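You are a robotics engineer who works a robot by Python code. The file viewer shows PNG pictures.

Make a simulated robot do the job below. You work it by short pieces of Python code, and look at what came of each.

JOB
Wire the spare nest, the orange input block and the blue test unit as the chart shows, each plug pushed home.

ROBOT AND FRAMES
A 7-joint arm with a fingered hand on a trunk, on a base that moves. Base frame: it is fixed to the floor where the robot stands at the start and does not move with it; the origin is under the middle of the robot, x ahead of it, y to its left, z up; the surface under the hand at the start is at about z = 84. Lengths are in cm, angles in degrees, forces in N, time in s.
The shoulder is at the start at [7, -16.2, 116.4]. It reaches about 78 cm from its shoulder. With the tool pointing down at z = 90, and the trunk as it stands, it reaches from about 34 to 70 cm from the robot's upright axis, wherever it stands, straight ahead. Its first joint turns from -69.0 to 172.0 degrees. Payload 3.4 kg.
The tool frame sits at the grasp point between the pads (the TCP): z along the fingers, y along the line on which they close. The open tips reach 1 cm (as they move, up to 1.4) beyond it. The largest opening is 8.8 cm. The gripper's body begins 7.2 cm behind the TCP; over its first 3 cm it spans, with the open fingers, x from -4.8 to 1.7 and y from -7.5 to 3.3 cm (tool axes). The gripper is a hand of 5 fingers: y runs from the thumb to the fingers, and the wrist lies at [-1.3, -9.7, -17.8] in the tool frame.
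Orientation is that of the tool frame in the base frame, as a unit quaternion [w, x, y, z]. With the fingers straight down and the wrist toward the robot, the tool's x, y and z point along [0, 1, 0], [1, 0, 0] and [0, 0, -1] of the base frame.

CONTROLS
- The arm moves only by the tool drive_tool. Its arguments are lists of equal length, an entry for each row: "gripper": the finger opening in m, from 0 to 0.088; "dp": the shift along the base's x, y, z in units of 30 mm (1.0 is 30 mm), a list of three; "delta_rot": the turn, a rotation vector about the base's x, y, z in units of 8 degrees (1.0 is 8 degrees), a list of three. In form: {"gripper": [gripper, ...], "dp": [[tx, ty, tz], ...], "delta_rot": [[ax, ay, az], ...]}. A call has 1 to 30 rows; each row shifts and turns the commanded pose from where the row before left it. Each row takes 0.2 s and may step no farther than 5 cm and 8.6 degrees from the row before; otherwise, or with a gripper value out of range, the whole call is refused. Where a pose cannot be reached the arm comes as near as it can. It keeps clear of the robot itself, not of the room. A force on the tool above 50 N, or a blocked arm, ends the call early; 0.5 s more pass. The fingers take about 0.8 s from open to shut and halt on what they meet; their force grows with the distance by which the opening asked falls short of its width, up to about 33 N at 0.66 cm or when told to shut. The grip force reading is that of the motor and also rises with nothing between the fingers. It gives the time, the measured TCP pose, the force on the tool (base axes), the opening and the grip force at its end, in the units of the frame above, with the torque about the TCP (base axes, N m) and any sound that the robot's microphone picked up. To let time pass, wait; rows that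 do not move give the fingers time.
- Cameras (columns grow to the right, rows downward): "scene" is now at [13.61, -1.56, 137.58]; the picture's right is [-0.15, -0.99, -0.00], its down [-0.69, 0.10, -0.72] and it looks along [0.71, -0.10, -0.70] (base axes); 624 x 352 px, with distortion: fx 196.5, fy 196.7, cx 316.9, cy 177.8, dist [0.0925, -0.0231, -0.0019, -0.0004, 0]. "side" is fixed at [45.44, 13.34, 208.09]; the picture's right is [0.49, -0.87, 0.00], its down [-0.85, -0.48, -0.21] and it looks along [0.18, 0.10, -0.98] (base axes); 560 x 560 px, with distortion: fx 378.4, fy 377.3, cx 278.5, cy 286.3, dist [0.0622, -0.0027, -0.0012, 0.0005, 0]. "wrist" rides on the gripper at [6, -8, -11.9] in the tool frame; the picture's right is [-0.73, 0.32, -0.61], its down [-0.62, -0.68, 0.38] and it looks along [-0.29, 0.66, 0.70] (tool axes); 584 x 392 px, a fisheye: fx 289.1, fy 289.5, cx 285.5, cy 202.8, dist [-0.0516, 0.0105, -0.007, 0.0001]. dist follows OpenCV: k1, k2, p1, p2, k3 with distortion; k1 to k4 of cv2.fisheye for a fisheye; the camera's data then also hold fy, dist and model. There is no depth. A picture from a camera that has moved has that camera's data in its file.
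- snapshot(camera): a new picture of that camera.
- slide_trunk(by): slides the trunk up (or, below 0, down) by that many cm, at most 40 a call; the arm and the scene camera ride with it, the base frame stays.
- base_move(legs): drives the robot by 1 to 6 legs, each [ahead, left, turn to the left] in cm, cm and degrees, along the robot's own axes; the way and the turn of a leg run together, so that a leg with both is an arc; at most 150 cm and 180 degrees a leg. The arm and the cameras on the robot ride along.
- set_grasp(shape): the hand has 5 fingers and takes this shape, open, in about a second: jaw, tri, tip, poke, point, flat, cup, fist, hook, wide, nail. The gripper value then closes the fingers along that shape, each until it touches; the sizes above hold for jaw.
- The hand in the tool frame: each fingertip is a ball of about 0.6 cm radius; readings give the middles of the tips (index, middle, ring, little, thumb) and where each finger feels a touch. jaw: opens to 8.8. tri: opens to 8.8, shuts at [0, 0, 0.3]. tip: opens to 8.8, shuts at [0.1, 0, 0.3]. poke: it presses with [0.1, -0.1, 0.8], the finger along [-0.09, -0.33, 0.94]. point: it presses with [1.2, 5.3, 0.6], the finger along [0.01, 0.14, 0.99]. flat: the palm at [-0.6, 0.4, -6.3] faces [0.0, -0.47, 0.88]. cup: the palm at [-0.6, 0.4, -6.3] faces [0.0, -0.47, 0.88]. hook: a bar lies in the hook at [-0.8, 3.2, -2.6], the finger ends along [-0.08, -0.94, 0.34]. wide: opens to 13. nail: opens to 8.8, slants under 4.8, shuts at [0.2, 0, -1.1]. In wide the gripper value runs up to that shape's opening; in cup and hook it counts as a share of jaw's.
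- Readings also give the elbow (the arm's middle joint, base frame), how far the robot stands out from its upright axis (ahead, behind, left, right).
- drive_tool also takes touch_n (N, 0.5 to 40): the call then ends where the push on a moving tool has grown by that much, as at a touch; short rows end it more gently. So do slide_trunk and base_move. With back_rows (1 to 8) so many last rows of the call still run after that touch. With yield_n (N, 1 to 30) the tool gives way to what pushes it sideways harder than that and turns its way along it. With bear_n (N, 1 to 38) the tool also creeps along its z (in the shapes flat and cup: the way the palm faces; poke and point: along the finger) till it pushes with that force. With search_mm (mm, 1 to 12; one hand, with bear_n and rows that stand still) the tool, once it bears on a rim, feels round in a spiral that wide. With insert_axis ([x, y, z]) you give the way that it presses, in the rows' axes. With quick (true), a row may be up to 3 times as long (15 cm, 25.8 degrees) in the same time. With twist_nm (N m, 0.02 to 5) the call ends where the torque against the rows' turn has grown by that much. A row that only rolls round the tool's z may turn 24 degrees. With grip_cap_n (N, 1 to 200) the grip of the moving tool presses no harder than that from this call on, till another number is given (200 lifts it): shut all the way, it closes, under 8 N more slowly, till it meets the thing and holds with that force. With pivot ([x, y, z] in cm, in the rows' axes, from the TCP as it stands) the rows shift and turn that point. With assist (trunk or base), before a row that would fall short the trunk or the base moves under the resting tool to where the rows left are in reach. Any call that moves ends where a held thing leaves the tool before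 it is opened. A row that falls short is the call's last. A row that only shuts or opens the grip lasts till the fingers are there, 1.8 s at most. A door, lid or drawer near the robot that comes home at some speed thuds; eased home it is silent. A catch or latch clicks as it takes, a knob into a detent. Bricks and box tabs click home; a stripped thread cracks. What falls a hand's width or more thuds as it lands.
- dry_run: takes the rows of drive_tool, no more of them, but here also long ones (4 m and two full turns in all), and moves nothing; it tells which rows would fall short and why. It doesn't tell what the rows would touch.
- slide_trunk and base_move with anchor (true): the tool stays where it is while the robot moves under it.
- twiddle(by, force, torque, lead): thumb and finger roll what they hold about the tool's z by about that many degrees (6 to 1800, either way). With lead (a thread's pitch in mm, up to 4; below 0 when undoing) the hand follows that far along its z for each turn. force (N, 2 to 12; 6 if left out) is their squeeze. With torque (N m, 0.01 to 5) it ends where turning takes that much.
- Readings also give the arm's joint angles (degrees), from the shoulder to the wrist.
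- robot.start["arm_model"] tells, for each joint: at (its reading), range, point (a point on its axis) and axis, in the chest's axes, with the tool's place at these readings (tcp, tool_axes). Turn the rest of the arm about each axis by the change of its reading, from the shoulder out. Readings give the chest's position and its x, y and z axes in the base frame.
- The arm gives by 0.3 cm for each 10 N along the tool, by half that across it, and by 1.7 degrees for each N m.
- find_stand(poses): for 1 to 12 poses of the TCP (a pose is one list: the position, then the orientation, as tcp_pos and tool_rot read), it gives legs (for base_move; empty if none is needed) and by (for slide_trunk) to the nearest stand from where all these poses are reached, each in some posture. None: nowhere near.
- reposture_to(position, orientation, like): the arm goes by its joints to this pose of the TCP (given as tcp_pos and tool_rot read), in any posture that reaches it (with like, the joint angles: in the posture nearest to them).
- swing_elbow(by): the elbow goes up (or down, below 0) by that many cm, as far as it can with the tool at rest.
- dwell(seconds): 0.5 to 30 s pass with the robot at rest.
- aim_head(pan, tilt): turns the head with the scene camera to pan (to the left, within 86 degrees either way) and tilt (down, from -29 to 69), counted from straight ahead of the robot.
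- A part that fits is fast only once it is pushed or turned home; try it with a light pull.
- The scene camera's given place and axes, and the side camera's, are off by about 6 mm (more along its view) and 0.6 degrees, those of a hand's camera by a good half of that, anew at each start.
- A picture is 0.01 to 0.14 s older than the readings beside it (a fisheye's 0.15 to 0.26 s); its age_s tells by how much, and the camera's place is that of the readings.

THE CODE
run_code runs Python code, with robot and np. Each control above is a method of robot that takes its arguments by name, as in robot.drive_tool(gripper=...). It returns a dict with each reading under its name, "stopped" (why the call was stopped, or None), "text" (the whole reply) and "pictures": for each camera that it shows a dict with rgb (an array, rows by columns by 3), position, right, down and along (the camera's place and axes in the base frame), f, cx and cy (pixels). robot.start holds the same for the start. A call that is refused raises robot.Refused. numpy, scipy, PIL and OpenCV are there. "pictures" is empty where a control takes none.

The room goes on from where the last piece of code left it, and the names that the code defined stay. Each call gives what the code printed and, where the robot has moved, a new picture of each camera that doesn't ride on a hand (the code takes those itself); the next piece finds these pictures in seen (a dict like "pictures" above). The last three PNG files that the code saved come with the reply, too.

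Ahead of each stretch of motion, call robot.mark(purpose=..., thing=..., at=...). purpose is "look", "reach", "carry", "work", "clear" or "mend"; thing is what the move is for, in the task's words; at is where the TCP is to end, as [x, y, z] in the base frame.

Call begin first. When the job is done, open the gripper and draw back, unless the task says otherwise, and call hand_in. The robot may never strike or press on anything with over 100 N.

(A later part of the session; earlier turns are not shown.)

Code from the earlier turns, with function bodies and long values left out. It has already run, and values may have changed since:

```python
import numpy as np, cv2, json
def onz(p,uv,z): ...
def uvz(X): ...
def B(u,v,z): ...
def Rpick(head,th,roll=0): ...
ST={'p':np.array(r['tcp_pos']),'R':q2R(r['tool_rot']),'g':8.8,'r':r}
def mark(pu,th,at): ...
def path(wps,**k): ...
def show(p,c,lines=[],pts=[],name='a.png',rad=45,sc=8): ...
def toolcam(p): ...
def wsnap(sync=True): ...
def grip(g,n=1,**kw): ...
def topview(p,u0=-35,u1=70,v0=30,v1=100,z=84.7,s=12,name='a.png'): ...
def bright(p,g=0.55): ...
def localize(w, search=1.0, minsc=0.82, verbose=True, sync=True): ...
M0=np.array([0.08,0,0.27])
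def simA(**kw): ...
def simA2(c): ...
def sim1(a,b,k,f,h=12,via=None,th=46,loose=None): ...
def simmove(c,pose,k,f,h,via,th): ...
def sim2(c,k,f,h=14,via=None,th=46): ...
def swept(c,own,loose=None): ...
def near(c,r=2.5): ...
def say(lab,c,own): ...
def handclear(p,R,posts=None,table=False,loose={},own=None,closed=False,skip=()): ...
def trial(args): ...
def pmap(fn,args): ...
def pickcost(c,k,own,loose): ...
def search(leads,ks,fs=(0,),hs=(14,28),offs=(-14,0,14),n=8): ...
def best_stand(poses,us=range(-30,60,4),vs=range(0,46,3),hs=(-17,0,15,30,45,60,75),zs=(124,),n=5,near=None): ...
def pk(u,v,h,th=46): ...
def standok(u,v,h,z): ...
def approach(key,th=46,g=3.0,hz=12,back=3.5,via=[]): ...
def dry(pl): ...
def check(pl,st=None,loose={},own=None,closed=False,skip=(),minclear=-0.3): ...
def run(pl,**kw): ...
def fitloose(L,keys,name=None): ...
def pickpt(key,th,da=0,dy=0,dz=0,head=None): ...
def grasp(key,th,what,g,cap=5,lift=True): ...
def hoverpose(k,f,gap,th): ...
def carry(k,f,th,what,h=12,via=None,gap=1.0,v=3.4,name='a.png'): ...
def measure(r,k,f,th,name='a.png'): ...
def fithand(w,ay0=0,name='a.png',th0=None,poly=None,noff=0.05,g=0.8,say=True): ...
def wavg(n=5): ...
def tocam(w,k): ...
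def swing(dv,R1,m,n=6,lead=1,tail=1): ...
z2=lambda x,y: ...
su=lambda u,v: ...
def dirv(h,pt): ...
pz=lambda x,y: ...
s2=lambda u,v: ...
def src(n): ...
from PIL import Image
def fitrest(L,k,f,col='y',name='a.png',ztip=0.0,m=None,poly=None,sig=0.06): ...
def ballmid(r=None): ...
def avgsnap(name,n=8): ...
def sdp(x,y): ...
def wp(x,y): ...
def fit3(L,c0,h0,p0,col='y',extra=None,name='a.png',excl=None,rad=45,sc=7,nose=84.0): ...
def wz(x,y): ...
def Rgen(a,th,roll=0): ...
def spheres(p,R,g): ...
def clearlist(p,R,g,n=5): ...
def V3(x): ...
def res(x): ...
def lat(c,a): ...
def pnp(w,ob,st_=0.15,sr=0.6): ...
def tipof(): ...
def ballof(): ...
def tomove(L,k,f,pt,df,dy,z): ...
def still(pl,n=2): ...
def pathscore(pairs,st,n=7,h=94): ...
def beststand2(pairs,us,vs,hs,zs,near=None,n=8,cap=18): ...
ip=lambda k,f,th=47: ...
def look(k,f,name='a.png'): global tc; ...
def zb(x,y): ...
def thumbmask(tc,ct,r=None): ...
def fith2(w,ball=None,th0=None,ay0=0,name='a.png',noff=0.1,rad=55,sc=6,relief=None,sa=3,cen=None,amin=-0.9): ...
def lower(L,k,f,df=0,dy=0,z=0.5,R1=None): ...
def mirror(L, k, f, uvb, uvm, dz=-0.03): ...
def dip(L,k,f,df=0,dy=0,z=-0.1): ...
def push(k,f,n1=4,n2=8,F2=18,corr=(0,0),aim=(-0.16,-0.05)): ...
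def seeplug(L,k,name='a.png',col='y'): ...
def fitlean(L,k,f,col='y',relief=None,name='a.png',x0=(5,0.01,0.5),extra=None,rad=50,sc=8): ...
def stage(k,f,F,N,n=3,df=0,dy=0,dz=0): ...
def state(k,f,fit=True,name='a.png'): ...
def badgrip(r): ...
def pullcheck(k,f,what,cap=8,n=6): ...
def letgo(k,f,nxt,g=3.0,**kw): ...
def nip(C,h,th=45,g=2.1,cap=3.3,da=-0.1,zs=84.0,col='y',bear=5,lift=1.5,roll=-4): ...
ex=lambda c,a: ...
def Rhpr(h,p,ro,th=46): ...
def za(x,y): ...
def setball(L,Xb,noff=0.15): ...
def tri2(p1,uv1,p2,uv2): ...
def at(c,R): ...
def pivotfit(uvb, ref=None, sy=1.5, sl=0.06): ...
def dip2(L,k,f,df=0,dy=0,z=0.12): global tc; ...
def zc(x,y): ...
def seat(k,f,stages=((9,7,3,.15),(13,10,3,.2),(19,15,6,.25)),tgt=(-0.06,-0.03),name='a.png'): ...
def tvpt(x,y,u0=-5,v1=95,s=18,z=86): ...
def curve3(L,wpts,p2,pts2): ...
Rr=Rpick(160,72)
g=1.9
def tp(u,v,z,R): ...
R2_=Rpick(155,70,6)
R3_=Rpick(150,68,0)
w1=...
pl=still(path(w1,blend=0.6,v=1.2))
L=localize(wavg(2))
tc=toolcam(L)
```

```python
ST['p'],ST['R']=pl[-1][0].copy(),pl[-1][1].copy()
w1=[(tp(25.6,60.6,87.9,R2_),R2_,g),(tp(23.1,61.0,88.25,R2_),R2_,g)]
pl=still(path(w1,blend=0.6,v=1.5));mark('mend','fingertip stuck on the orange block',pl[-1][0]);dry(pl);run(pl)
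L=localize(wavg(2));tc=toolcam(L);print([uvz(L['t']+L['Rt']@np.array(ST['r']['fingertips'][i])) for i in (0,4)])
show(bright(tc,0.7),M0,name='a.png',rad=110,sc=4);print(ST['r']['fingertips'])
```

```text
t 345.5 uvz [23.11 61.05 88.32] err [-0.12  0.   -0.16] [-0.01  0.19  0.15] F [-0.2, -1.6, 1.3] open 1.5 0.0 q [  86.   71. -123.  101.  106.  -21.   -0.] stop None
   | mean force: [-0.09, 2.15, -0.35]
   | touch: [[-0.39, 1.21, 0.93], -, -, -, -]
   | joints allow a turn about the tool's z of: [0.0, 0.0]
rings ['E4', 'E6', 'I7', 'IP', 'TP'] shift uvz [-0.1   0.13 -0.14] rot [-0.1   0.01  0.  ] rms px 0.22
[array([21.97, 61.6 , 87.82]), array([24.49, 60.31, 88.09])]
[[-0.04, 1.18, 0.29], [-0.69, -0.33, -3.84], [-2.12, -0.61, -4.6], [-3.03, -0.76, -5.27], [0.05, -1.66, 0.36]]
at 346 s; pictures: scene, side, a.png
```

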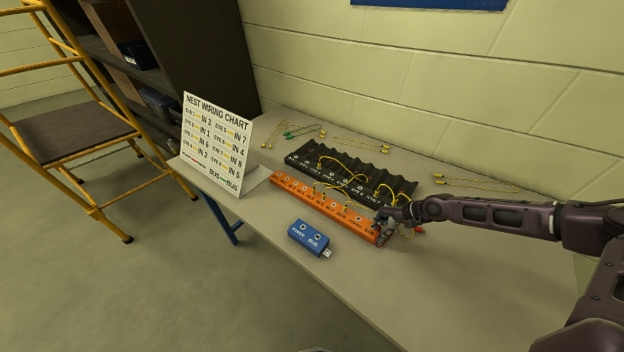

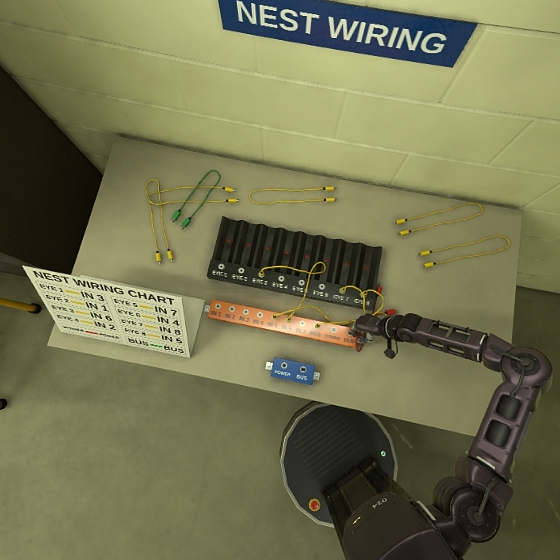

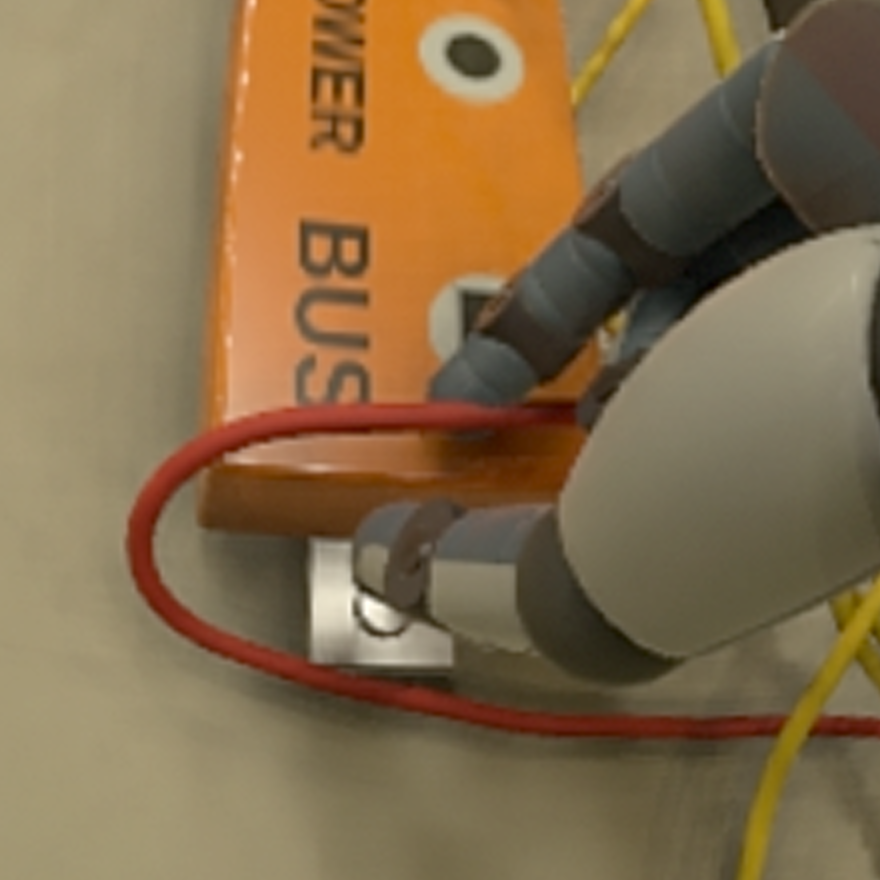

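```python
p0=ST['p'].copy()
w1=[(p0+[0,0,0.22],R2_,g),(p0+B(1.6,-0.2,0.2),R2_,g),(p0+B(3.2,-0.4,0.1),R2_,g),(tp(28.2,60.2,85.5,R3_),R3_,g)]
pl=still(path(w1,blend=0.3,v=1.0));mark('mend','red lead caught under the yellow cords',pl[-1][0]);check(pl);run(pl,touch_n=6)
L=localize(wavg(2));tc=toolcam(L);print([uvz(L['t']+L['Rt']@np.array(ST['r']['fingertips'][i])) for i in (0,4)])
show(bright(tc,0.7),M0,name='a.png',rad=110,sc=4);
```

```text
n 9 min score 24.2 clear (0.3, 'itip/0') at row 0
t 348.8 uvz [28.58 60.33 85.95] err [ 0.07 -0.29  0.23] [ 0.12 -0.32 -0.16] F [-0.2, 0.8, 1.1] open 1.81 0.0 q [  70.   81. -115.  104.  124.  -10.  -26.] stop None
   | mean force: [0.34, 0.24, 0.3]
   | joints allow a turn about the tool's z of: [0.0, 0.0]
rings ['E5', 'E6', 'IP', 'IB', 'TP', 'TB'] shift uvz [-0.07 -0.01 -0.04] rot [ 0.01  0.05 -0.01] rms px 0.06
[array([26.99, 61.07, 85.52]), array([29.81, 59.36, 85.57])]
at 349 s; pictures: scene, side, a.png
```

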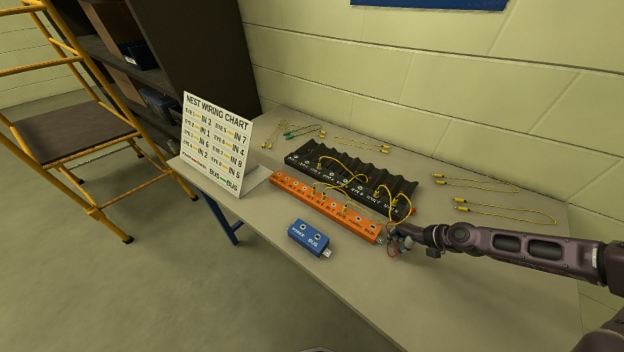

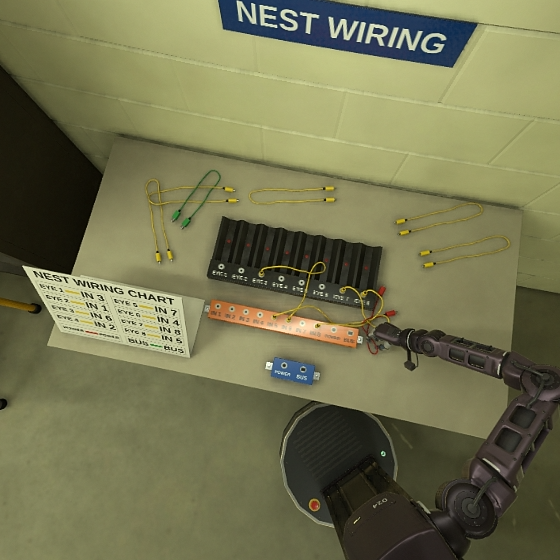

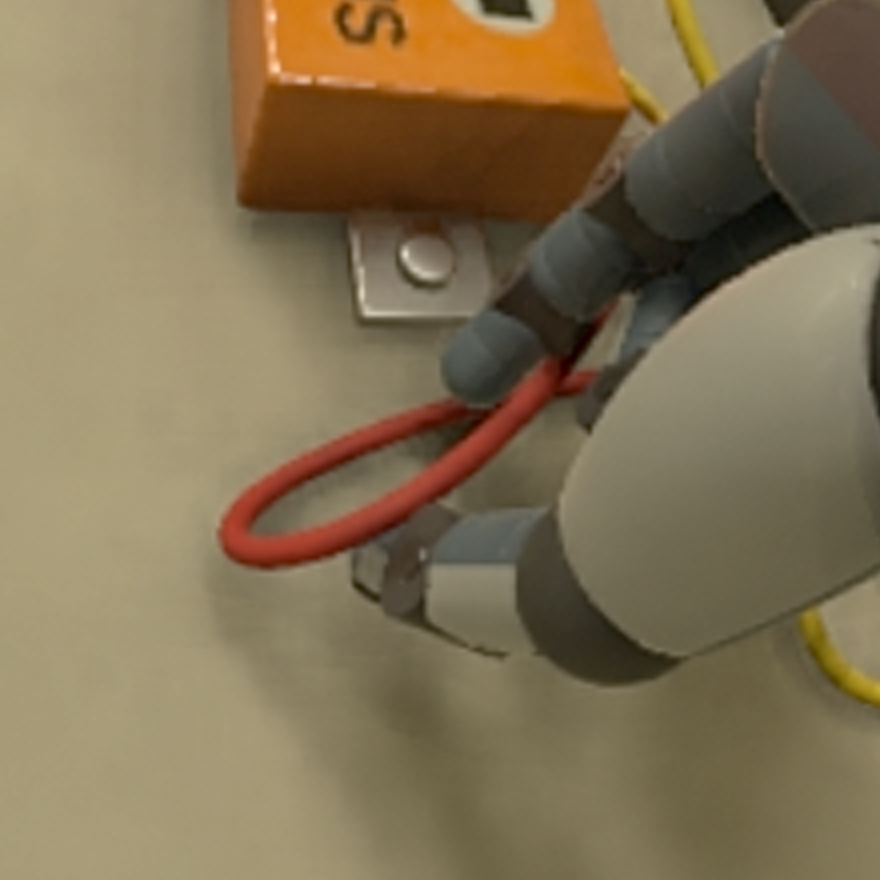

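```python
grip(0,3,grip_cap_n=5)
R4=Rpick(135,65)
w1=[(tp(31,56,86,R3_),R3_,0),(tp(40,52,86.3,R4),R4,0)]
pl=still(path(w1,blend=2,v=2.0));mark('mend','red lead caught under the yellow cords',tp(54,48,86,R4));check(pl,closed=True);r=run(pl,touch_n=4)
L=wsnap();Image.fromarray(cv2.resize(bright(L,0.7)['rgb'],None,fx=2,fy=2,interpolation=cv2.INTER_CUBIC)).save('c.png')
sd=avgsnap('side',6);topview(sd,5,60,40,90,86,18,'b.png');
```

```text
t 350.0 uvz [28.53 60.27 86.  ] err [-0.06 -0.08  0.11] [-0.06 -0.04  0.14] F [0.7, 0.4, 1.2] open 0.0 4.0 q [  70.   81. -115.  104.  124.  -10.  -26.] stop None
   | mean force: [-0.19, 0.49, 0.34]
   | joints allow a turn about the tool's z of: [0.0, 0.0]
n 11 min score 19.8 clear (3.1, 'ipip/0') at row 0
t 356.7 uvz [40.28 52.07 86.38] err [-0.02 -0.16 -0.13] [-0.1  -0.11  0.24] F [0.9, 2.1, 1.5] open 0.0 5.1 q [  66.  102. -129.  120.   82.    8.   12.] stop None
   | mean force: [0.12, 1.86, 0.46]
   | joints allow a turn about the tool's z of: [0.0, 0.0]
at 357 s; pictures: scene, side, c.png, b.png
```

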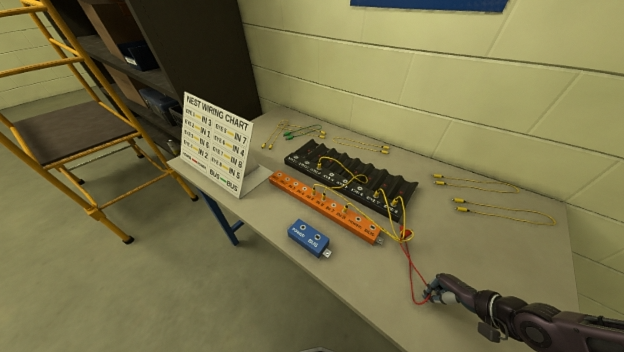

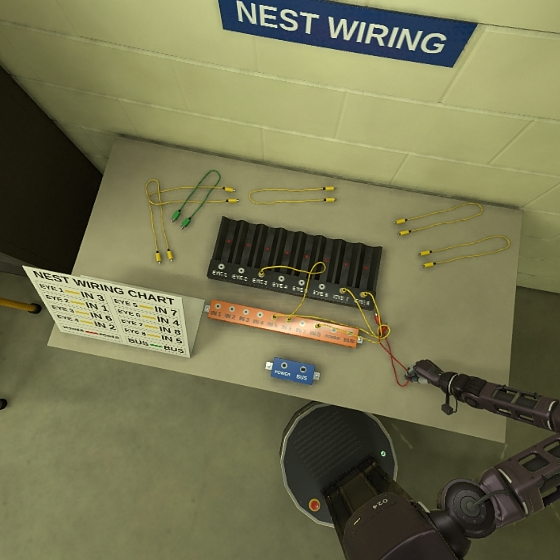

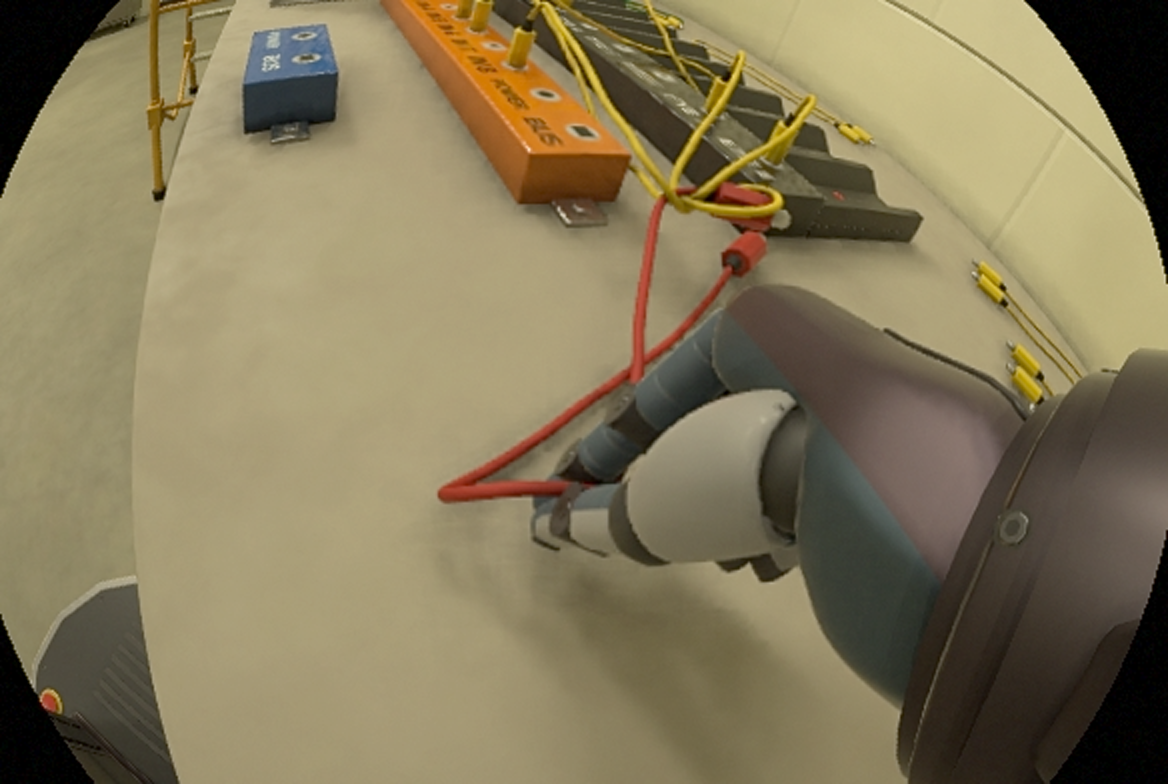

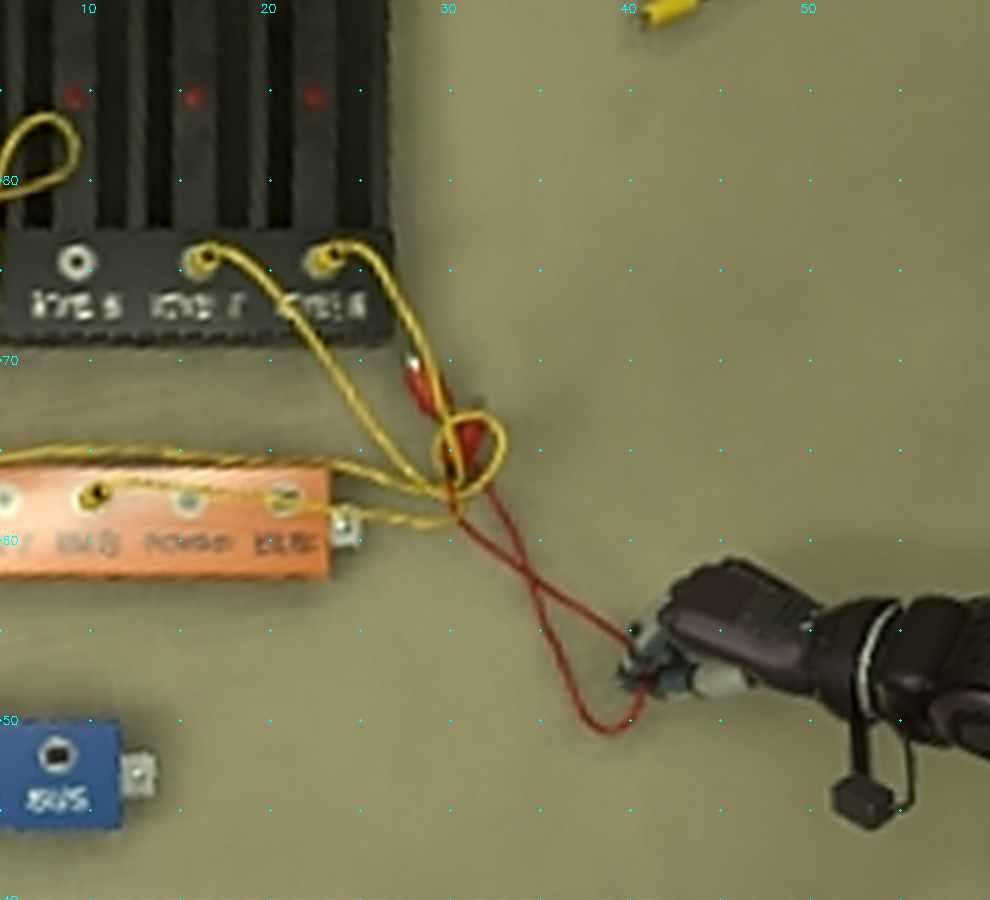

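```python
L=localize(wavg(8));Xk=B(30,64,89)
show(bright(L,0.8),onz(L,wp(700,200),88)[0],name='a.png',rad=52,sc=10)
sc_=avgsnap('scene',10);show(bright(sc_,0.8),onz(sc_,[403,232],88)[0],name='b.png',rad=28,sc=16)
sd=avgsnap('side',10);show(bright(sd,0.8),onz(sd,[380,330],88)[0],name='c.png',rad=28,sc=16);
```

```text
rings ['IP', 'IB', 'TB'] shift uvz [ 0.05  0.01 -0.08] rot [-0.03  0.04 -0.03] rms px 0.06
at 357 s; pictures: a.png, b.png, c.png
```

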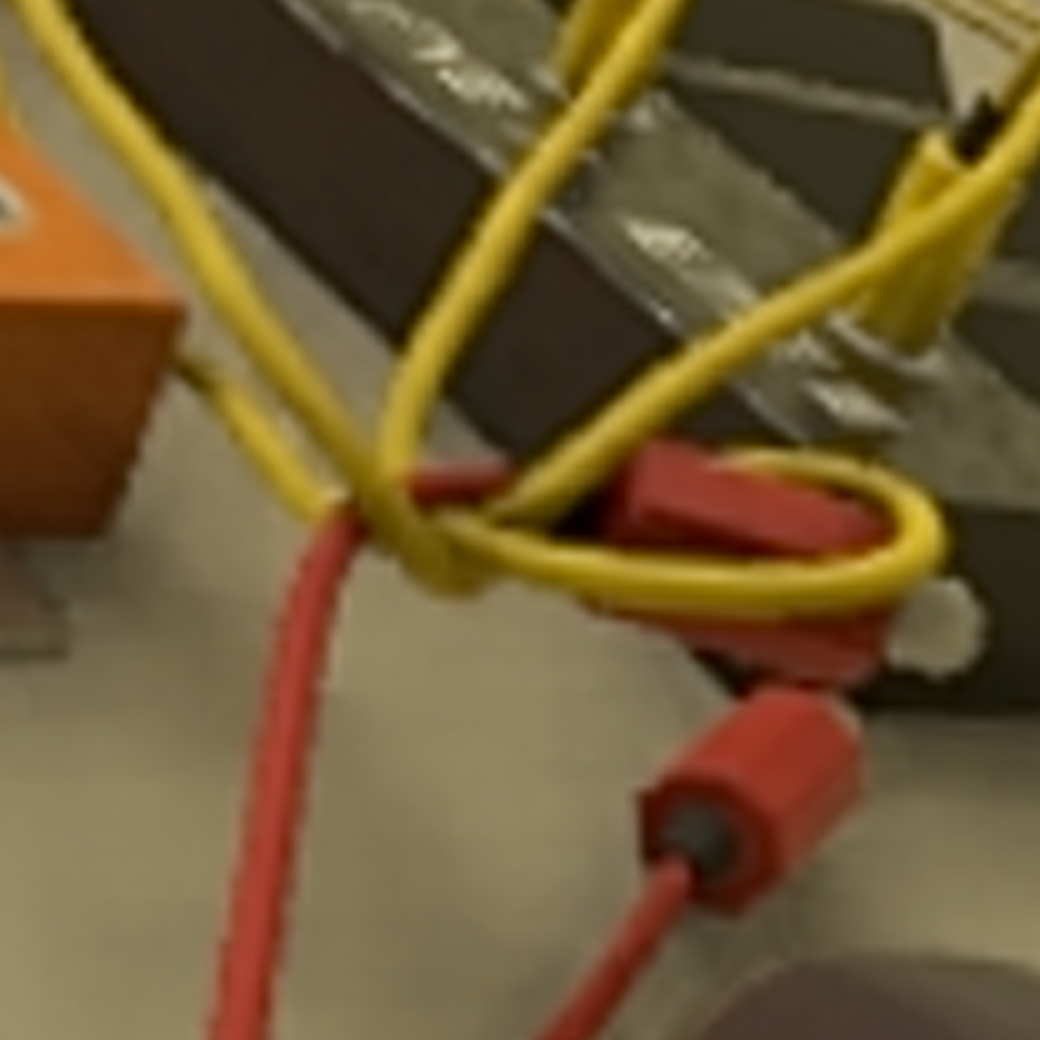

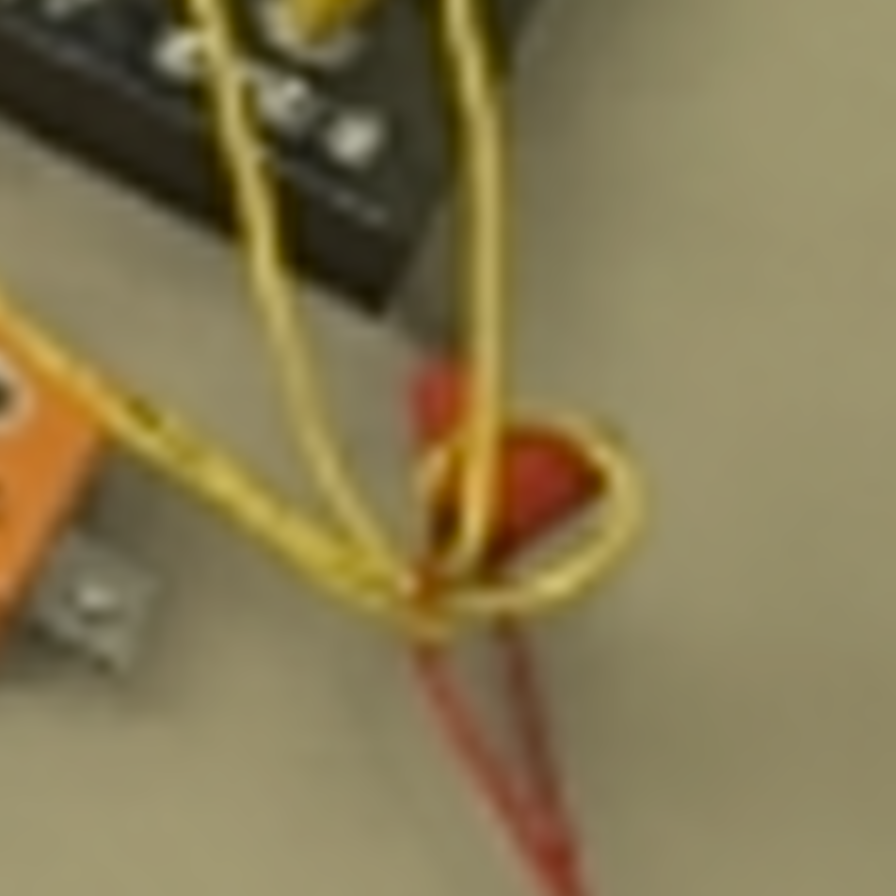

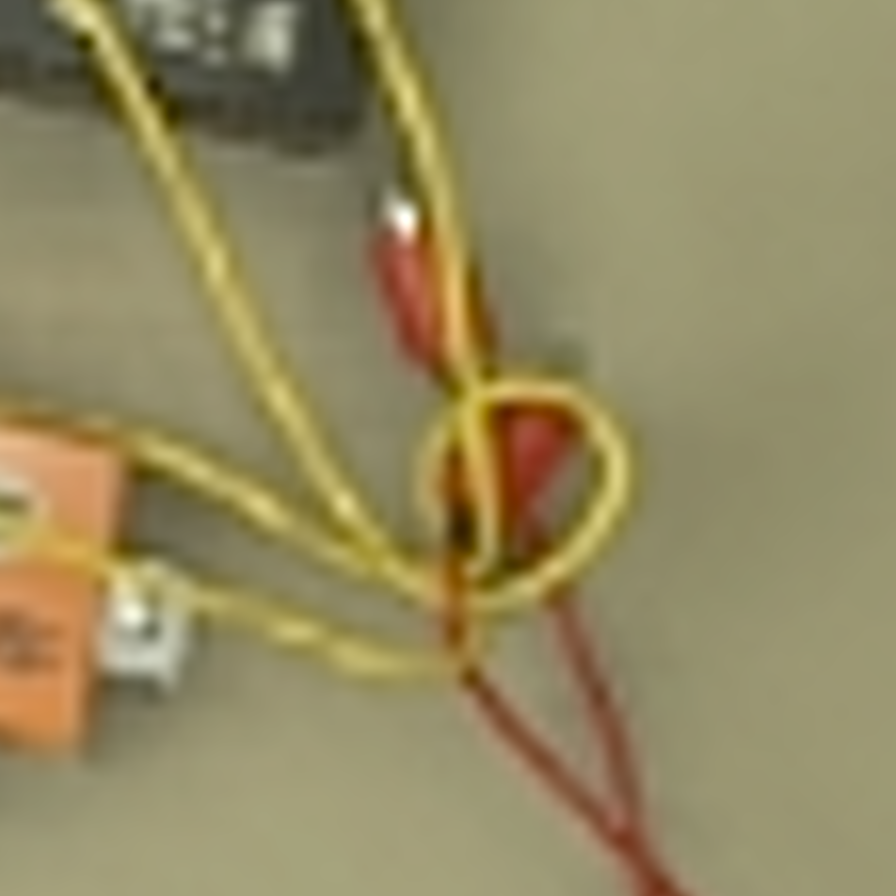

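```python
R5=Rpick(125,62)
w1=[(tp(32,50.5,88.5,R4),R4,0),(tp(21,52,91,R5),R5,0)]
pl=still(path(w1,blend=3,v=2.0));mark('mend','red lead caught under the yellow cords',pl[-1][0]);check(pl,closed=True);r=run(pl,touch_n=4)
L=localize(wavg(4));Image.fromarray(cv2.resize(bright(L,0.7)['rgb'],None,fx=2,fy=2,interpolation=cv2.INTER_CUBIC)).save('c.png')
sd=avgsnap('side',6);topview(sd,0,45,40,85,88,20,'b.png');
sc_=avgsnap('scene',8);show(bright(sc_,0.8),B(26,64,88),name='a.png',rad=36,sc=12);
```

```text
n 13 min score 15.7 clear (5.8, 'rpip/0') at row 9
t 367.3 uvz [20.94 52.1  91.42] err [-0.08  0.2   0.22] [ 0.    0.28 -0.14] F [1.0, 0.1, -1.0] open 0.0 4.8 q [  79.   76. -123.  133.    2.  -40.  122.] stop None
   | mean force: [0.59, -0.25, -0.19]
   | joints allow a turn about the tool's z of: [90.0, -40.0]
rings ['E6', 'I4', 'I7', 'TP', 'TB'] shift uvz [-0.12  0.   -0.07] rot [-0.05  0.06  0.03] rms px 0.04
at 367 s; pictures: scene, side, c.png, b.png, a.png
```

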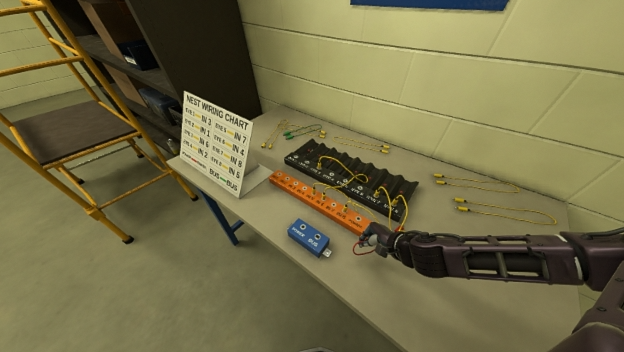

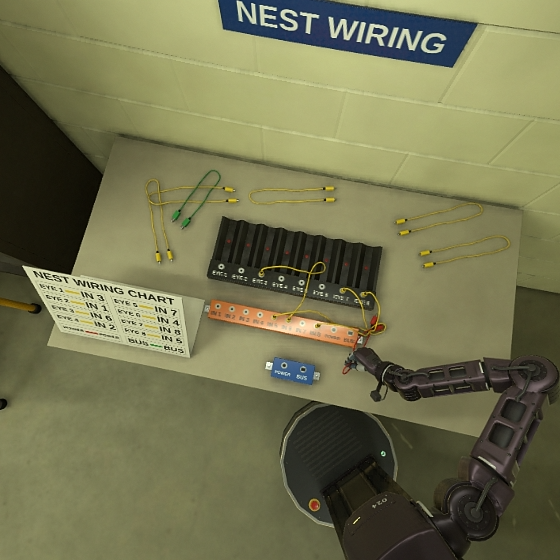

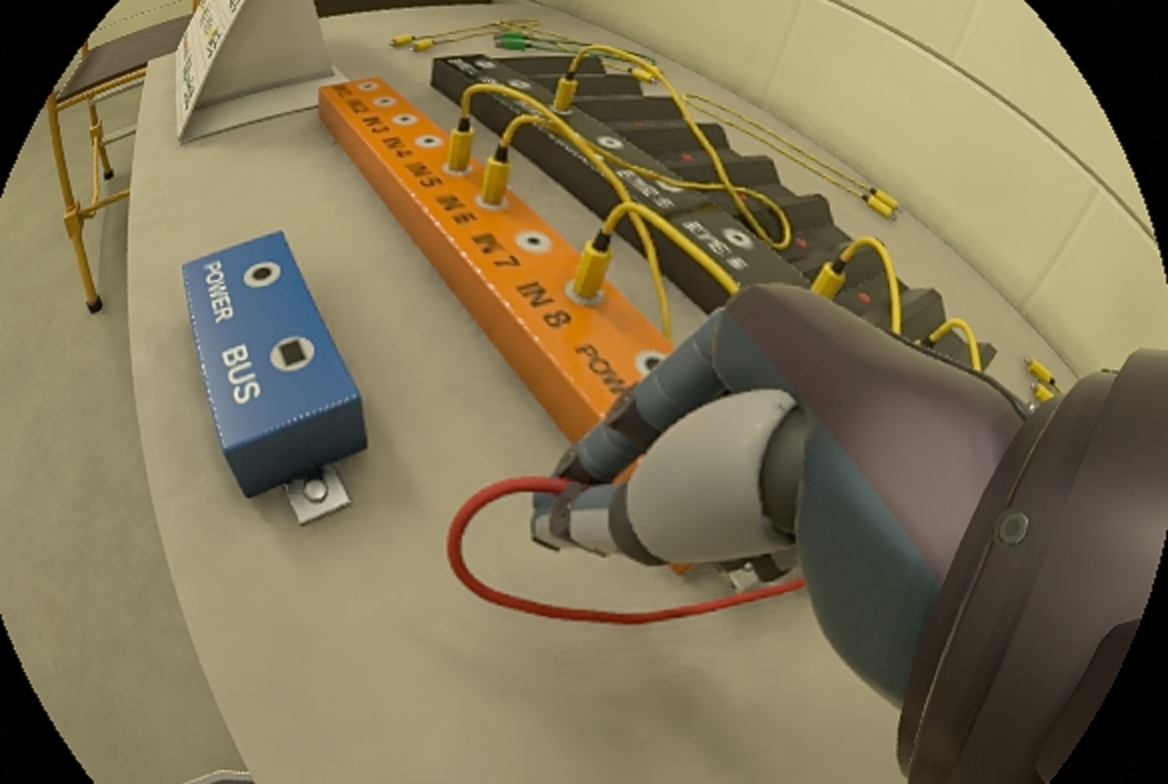

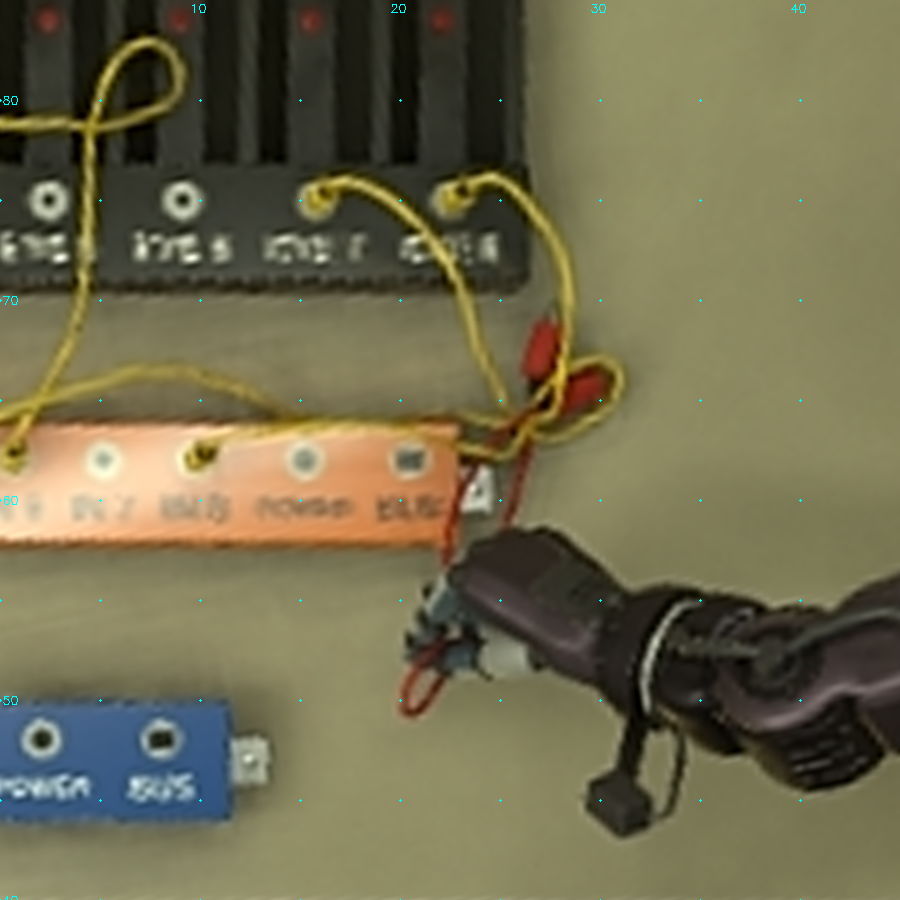

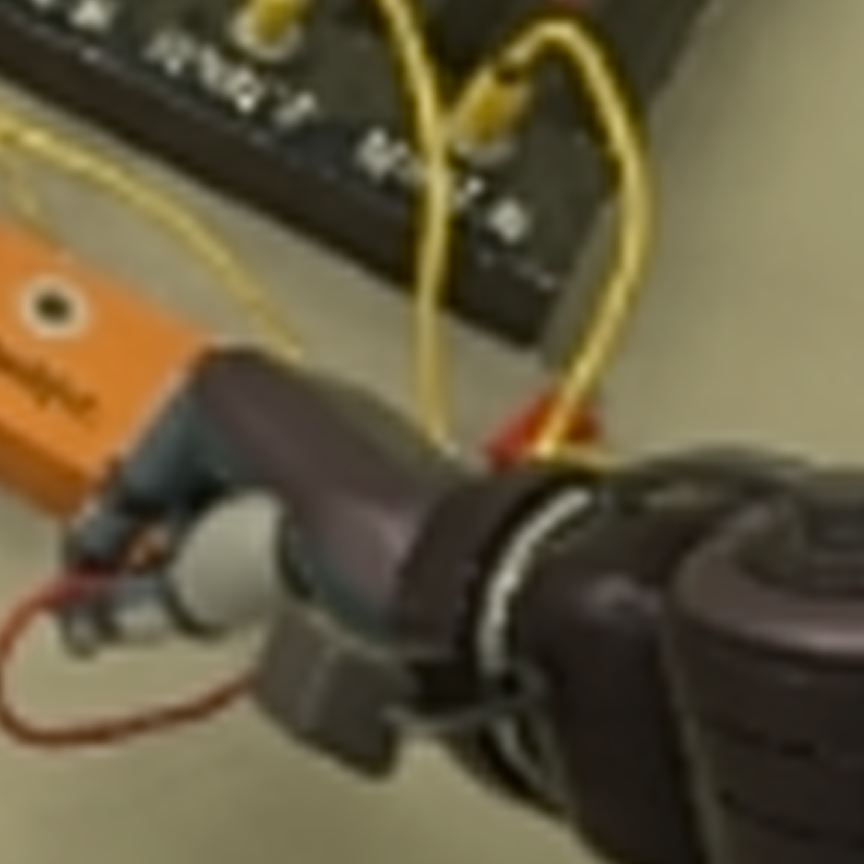

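```python
R6=Rpick(120,55)
w1=[(tp(10,50.5,94,R6),R6,0)]
pl=still(path(w1,blend=3,v=2.0));mark('mend','red lead caught under the yellow cords',pl[-1][0]);check(pl,closed=True);r=run(pl,touch_n=3.5)
L=localize(wavg(4));Image.fromarray(cv2.resize(bright(L,0.7)['rgb'],None,fx=2,fy=2,interpolation=cv2.INTER_CUBIC)).save('c.png')
sd=avgsnap('side',6);topview(sd,0,45,40,85,88,20,'b.png');
sc_=avgsnap('scene',8);show(bright(sc_,0.8),B(22,62,88),name='a.png',rad=36,sc=12);
```

```text
n 9 min score 15.7 clear (5.5, 'itip/1') at row 4
t 372.3 uvz [10.36 50.4  94.23] err [-0.15 -0.23  0.05] [-0.    0.   -0.06] F [1.0, -1.4, -0.1] open 0.0 4.9 q [  74.   58. -110.  129.    8.  -52.  132.] stop None
   | mean force: [1.26, -0.53, -0.83]
   | joints allow a turn about the tool's z of: [80.0, -350.0]
rings ['E4', 'I2', 'I3', 'I4', 'TP'] shift uvz [-0.1   0.02  0.03] rot [-0.    0.02 -0.04] rms px 0.03
at 372 s; pictures: scene, side, c.png, b.png, a.png
```

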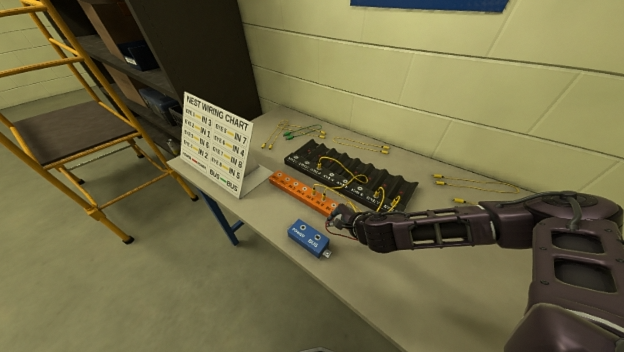

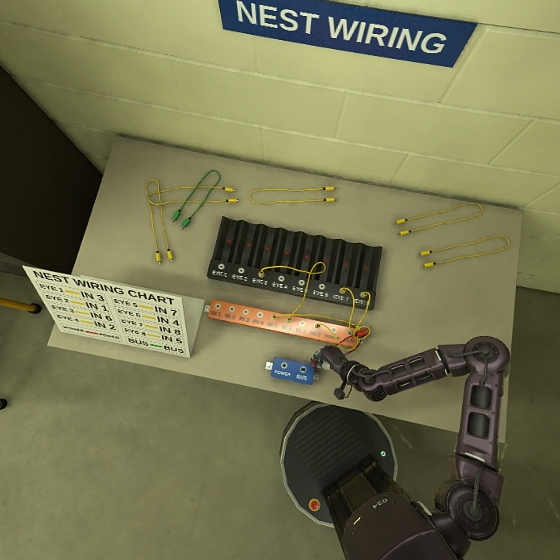

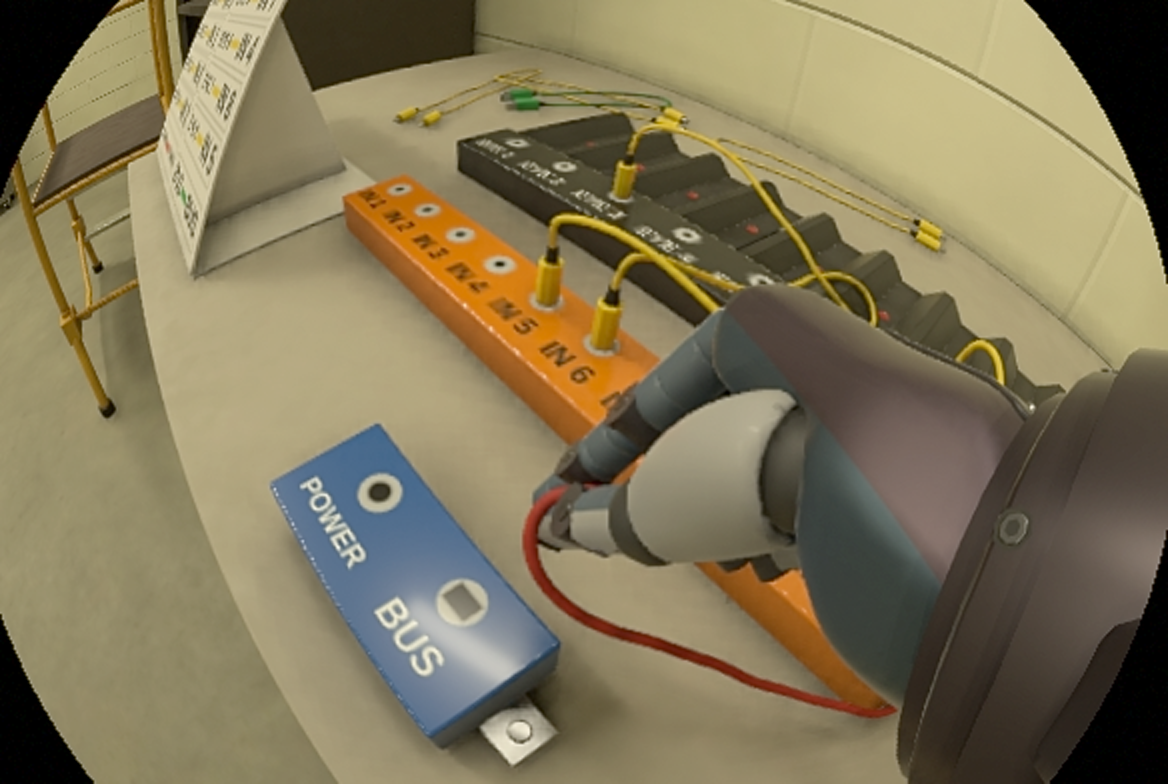

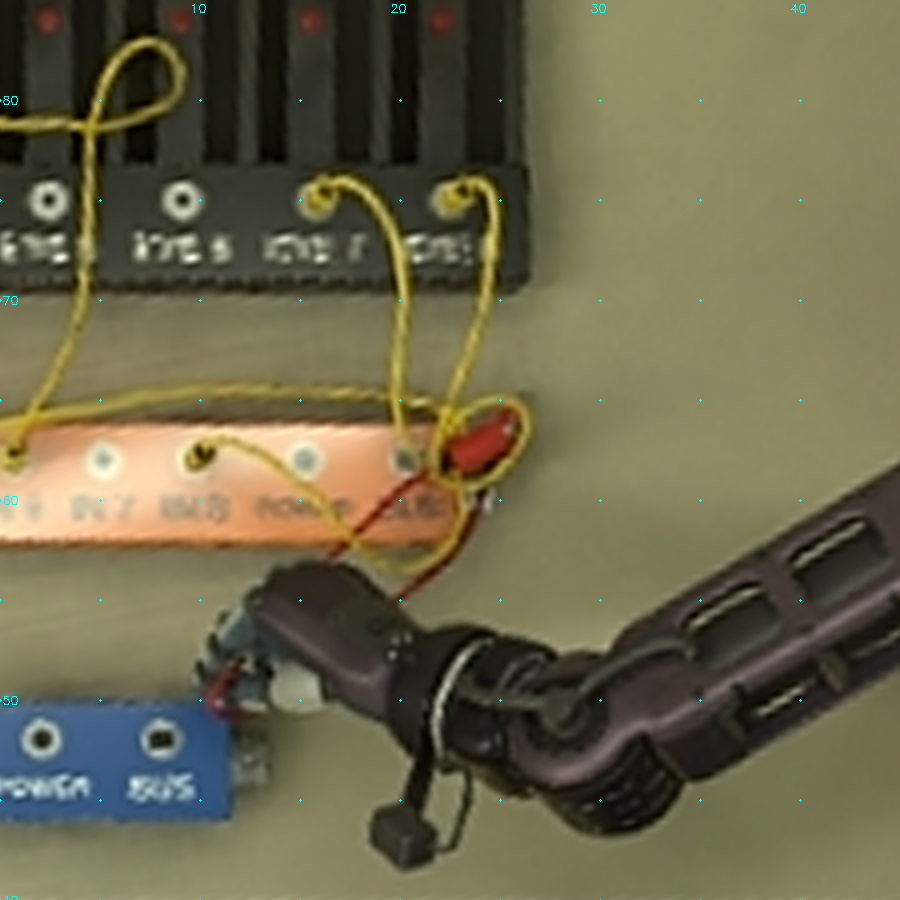

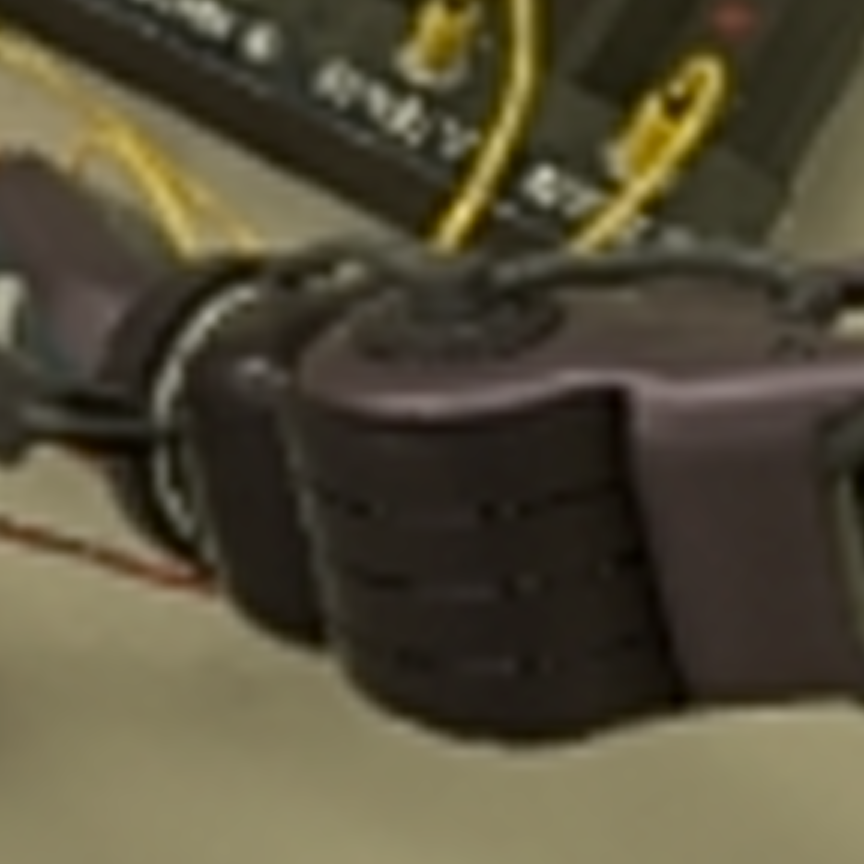

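```python
R6=Rpick(120,52)
w1=[(tp(5,47.5,95,R6),R6,0)]
pl=still(path(w1,blend=3,v=2.0));mark('mend','red lead caught under the yellow cords',pl[-1][0]);check(pl,closed=True);r=run(pl,touch_n=3.0)
L=localize(wavg(4));Image.fromarray(cv2.resize(bright(L,0.7)['rgb'],None,fx=2,fy=2,interpolation=cv2.INTER_CUBIC)).save('c.png')
sd=avgsnap('side',10);topview(sd,5,35,48,78,89,30,'b.png');
```

```text
n 6 min score 19.5 clear (6.1, 'ttip/1') at row 0
t 373.8 uvz [ 9.62 49.96 94.28] err [ 3.54 -3.53 -0.88] [-1.54 -1.61 -0.03] F [0.5, -0.1, -1.2] open 0.0 5.0 q [  74.   57. -109.  129.    8.  -52.  133.] stop stopped in row 2: the force on the tool changed by as much as was asked; the commanded pose now lies on the row's line, as far along as the tool got
   | joints allow a turn about the tool's z of: [80.0, -350.0]
   | stopped in row 2: the force on the tool changed by as much as was asked; the commanded pose now lies on the row's line, as far along as the tool got
rings ['E4', 'I2', 'I3', 'I4', 'TP'] shift uvz [-0.1  -0.02 -0.02] rot [-0.07  0.03 -0.04] rms px 0.05
at 374 s; pictures: scene, side, c.png, b.png
```

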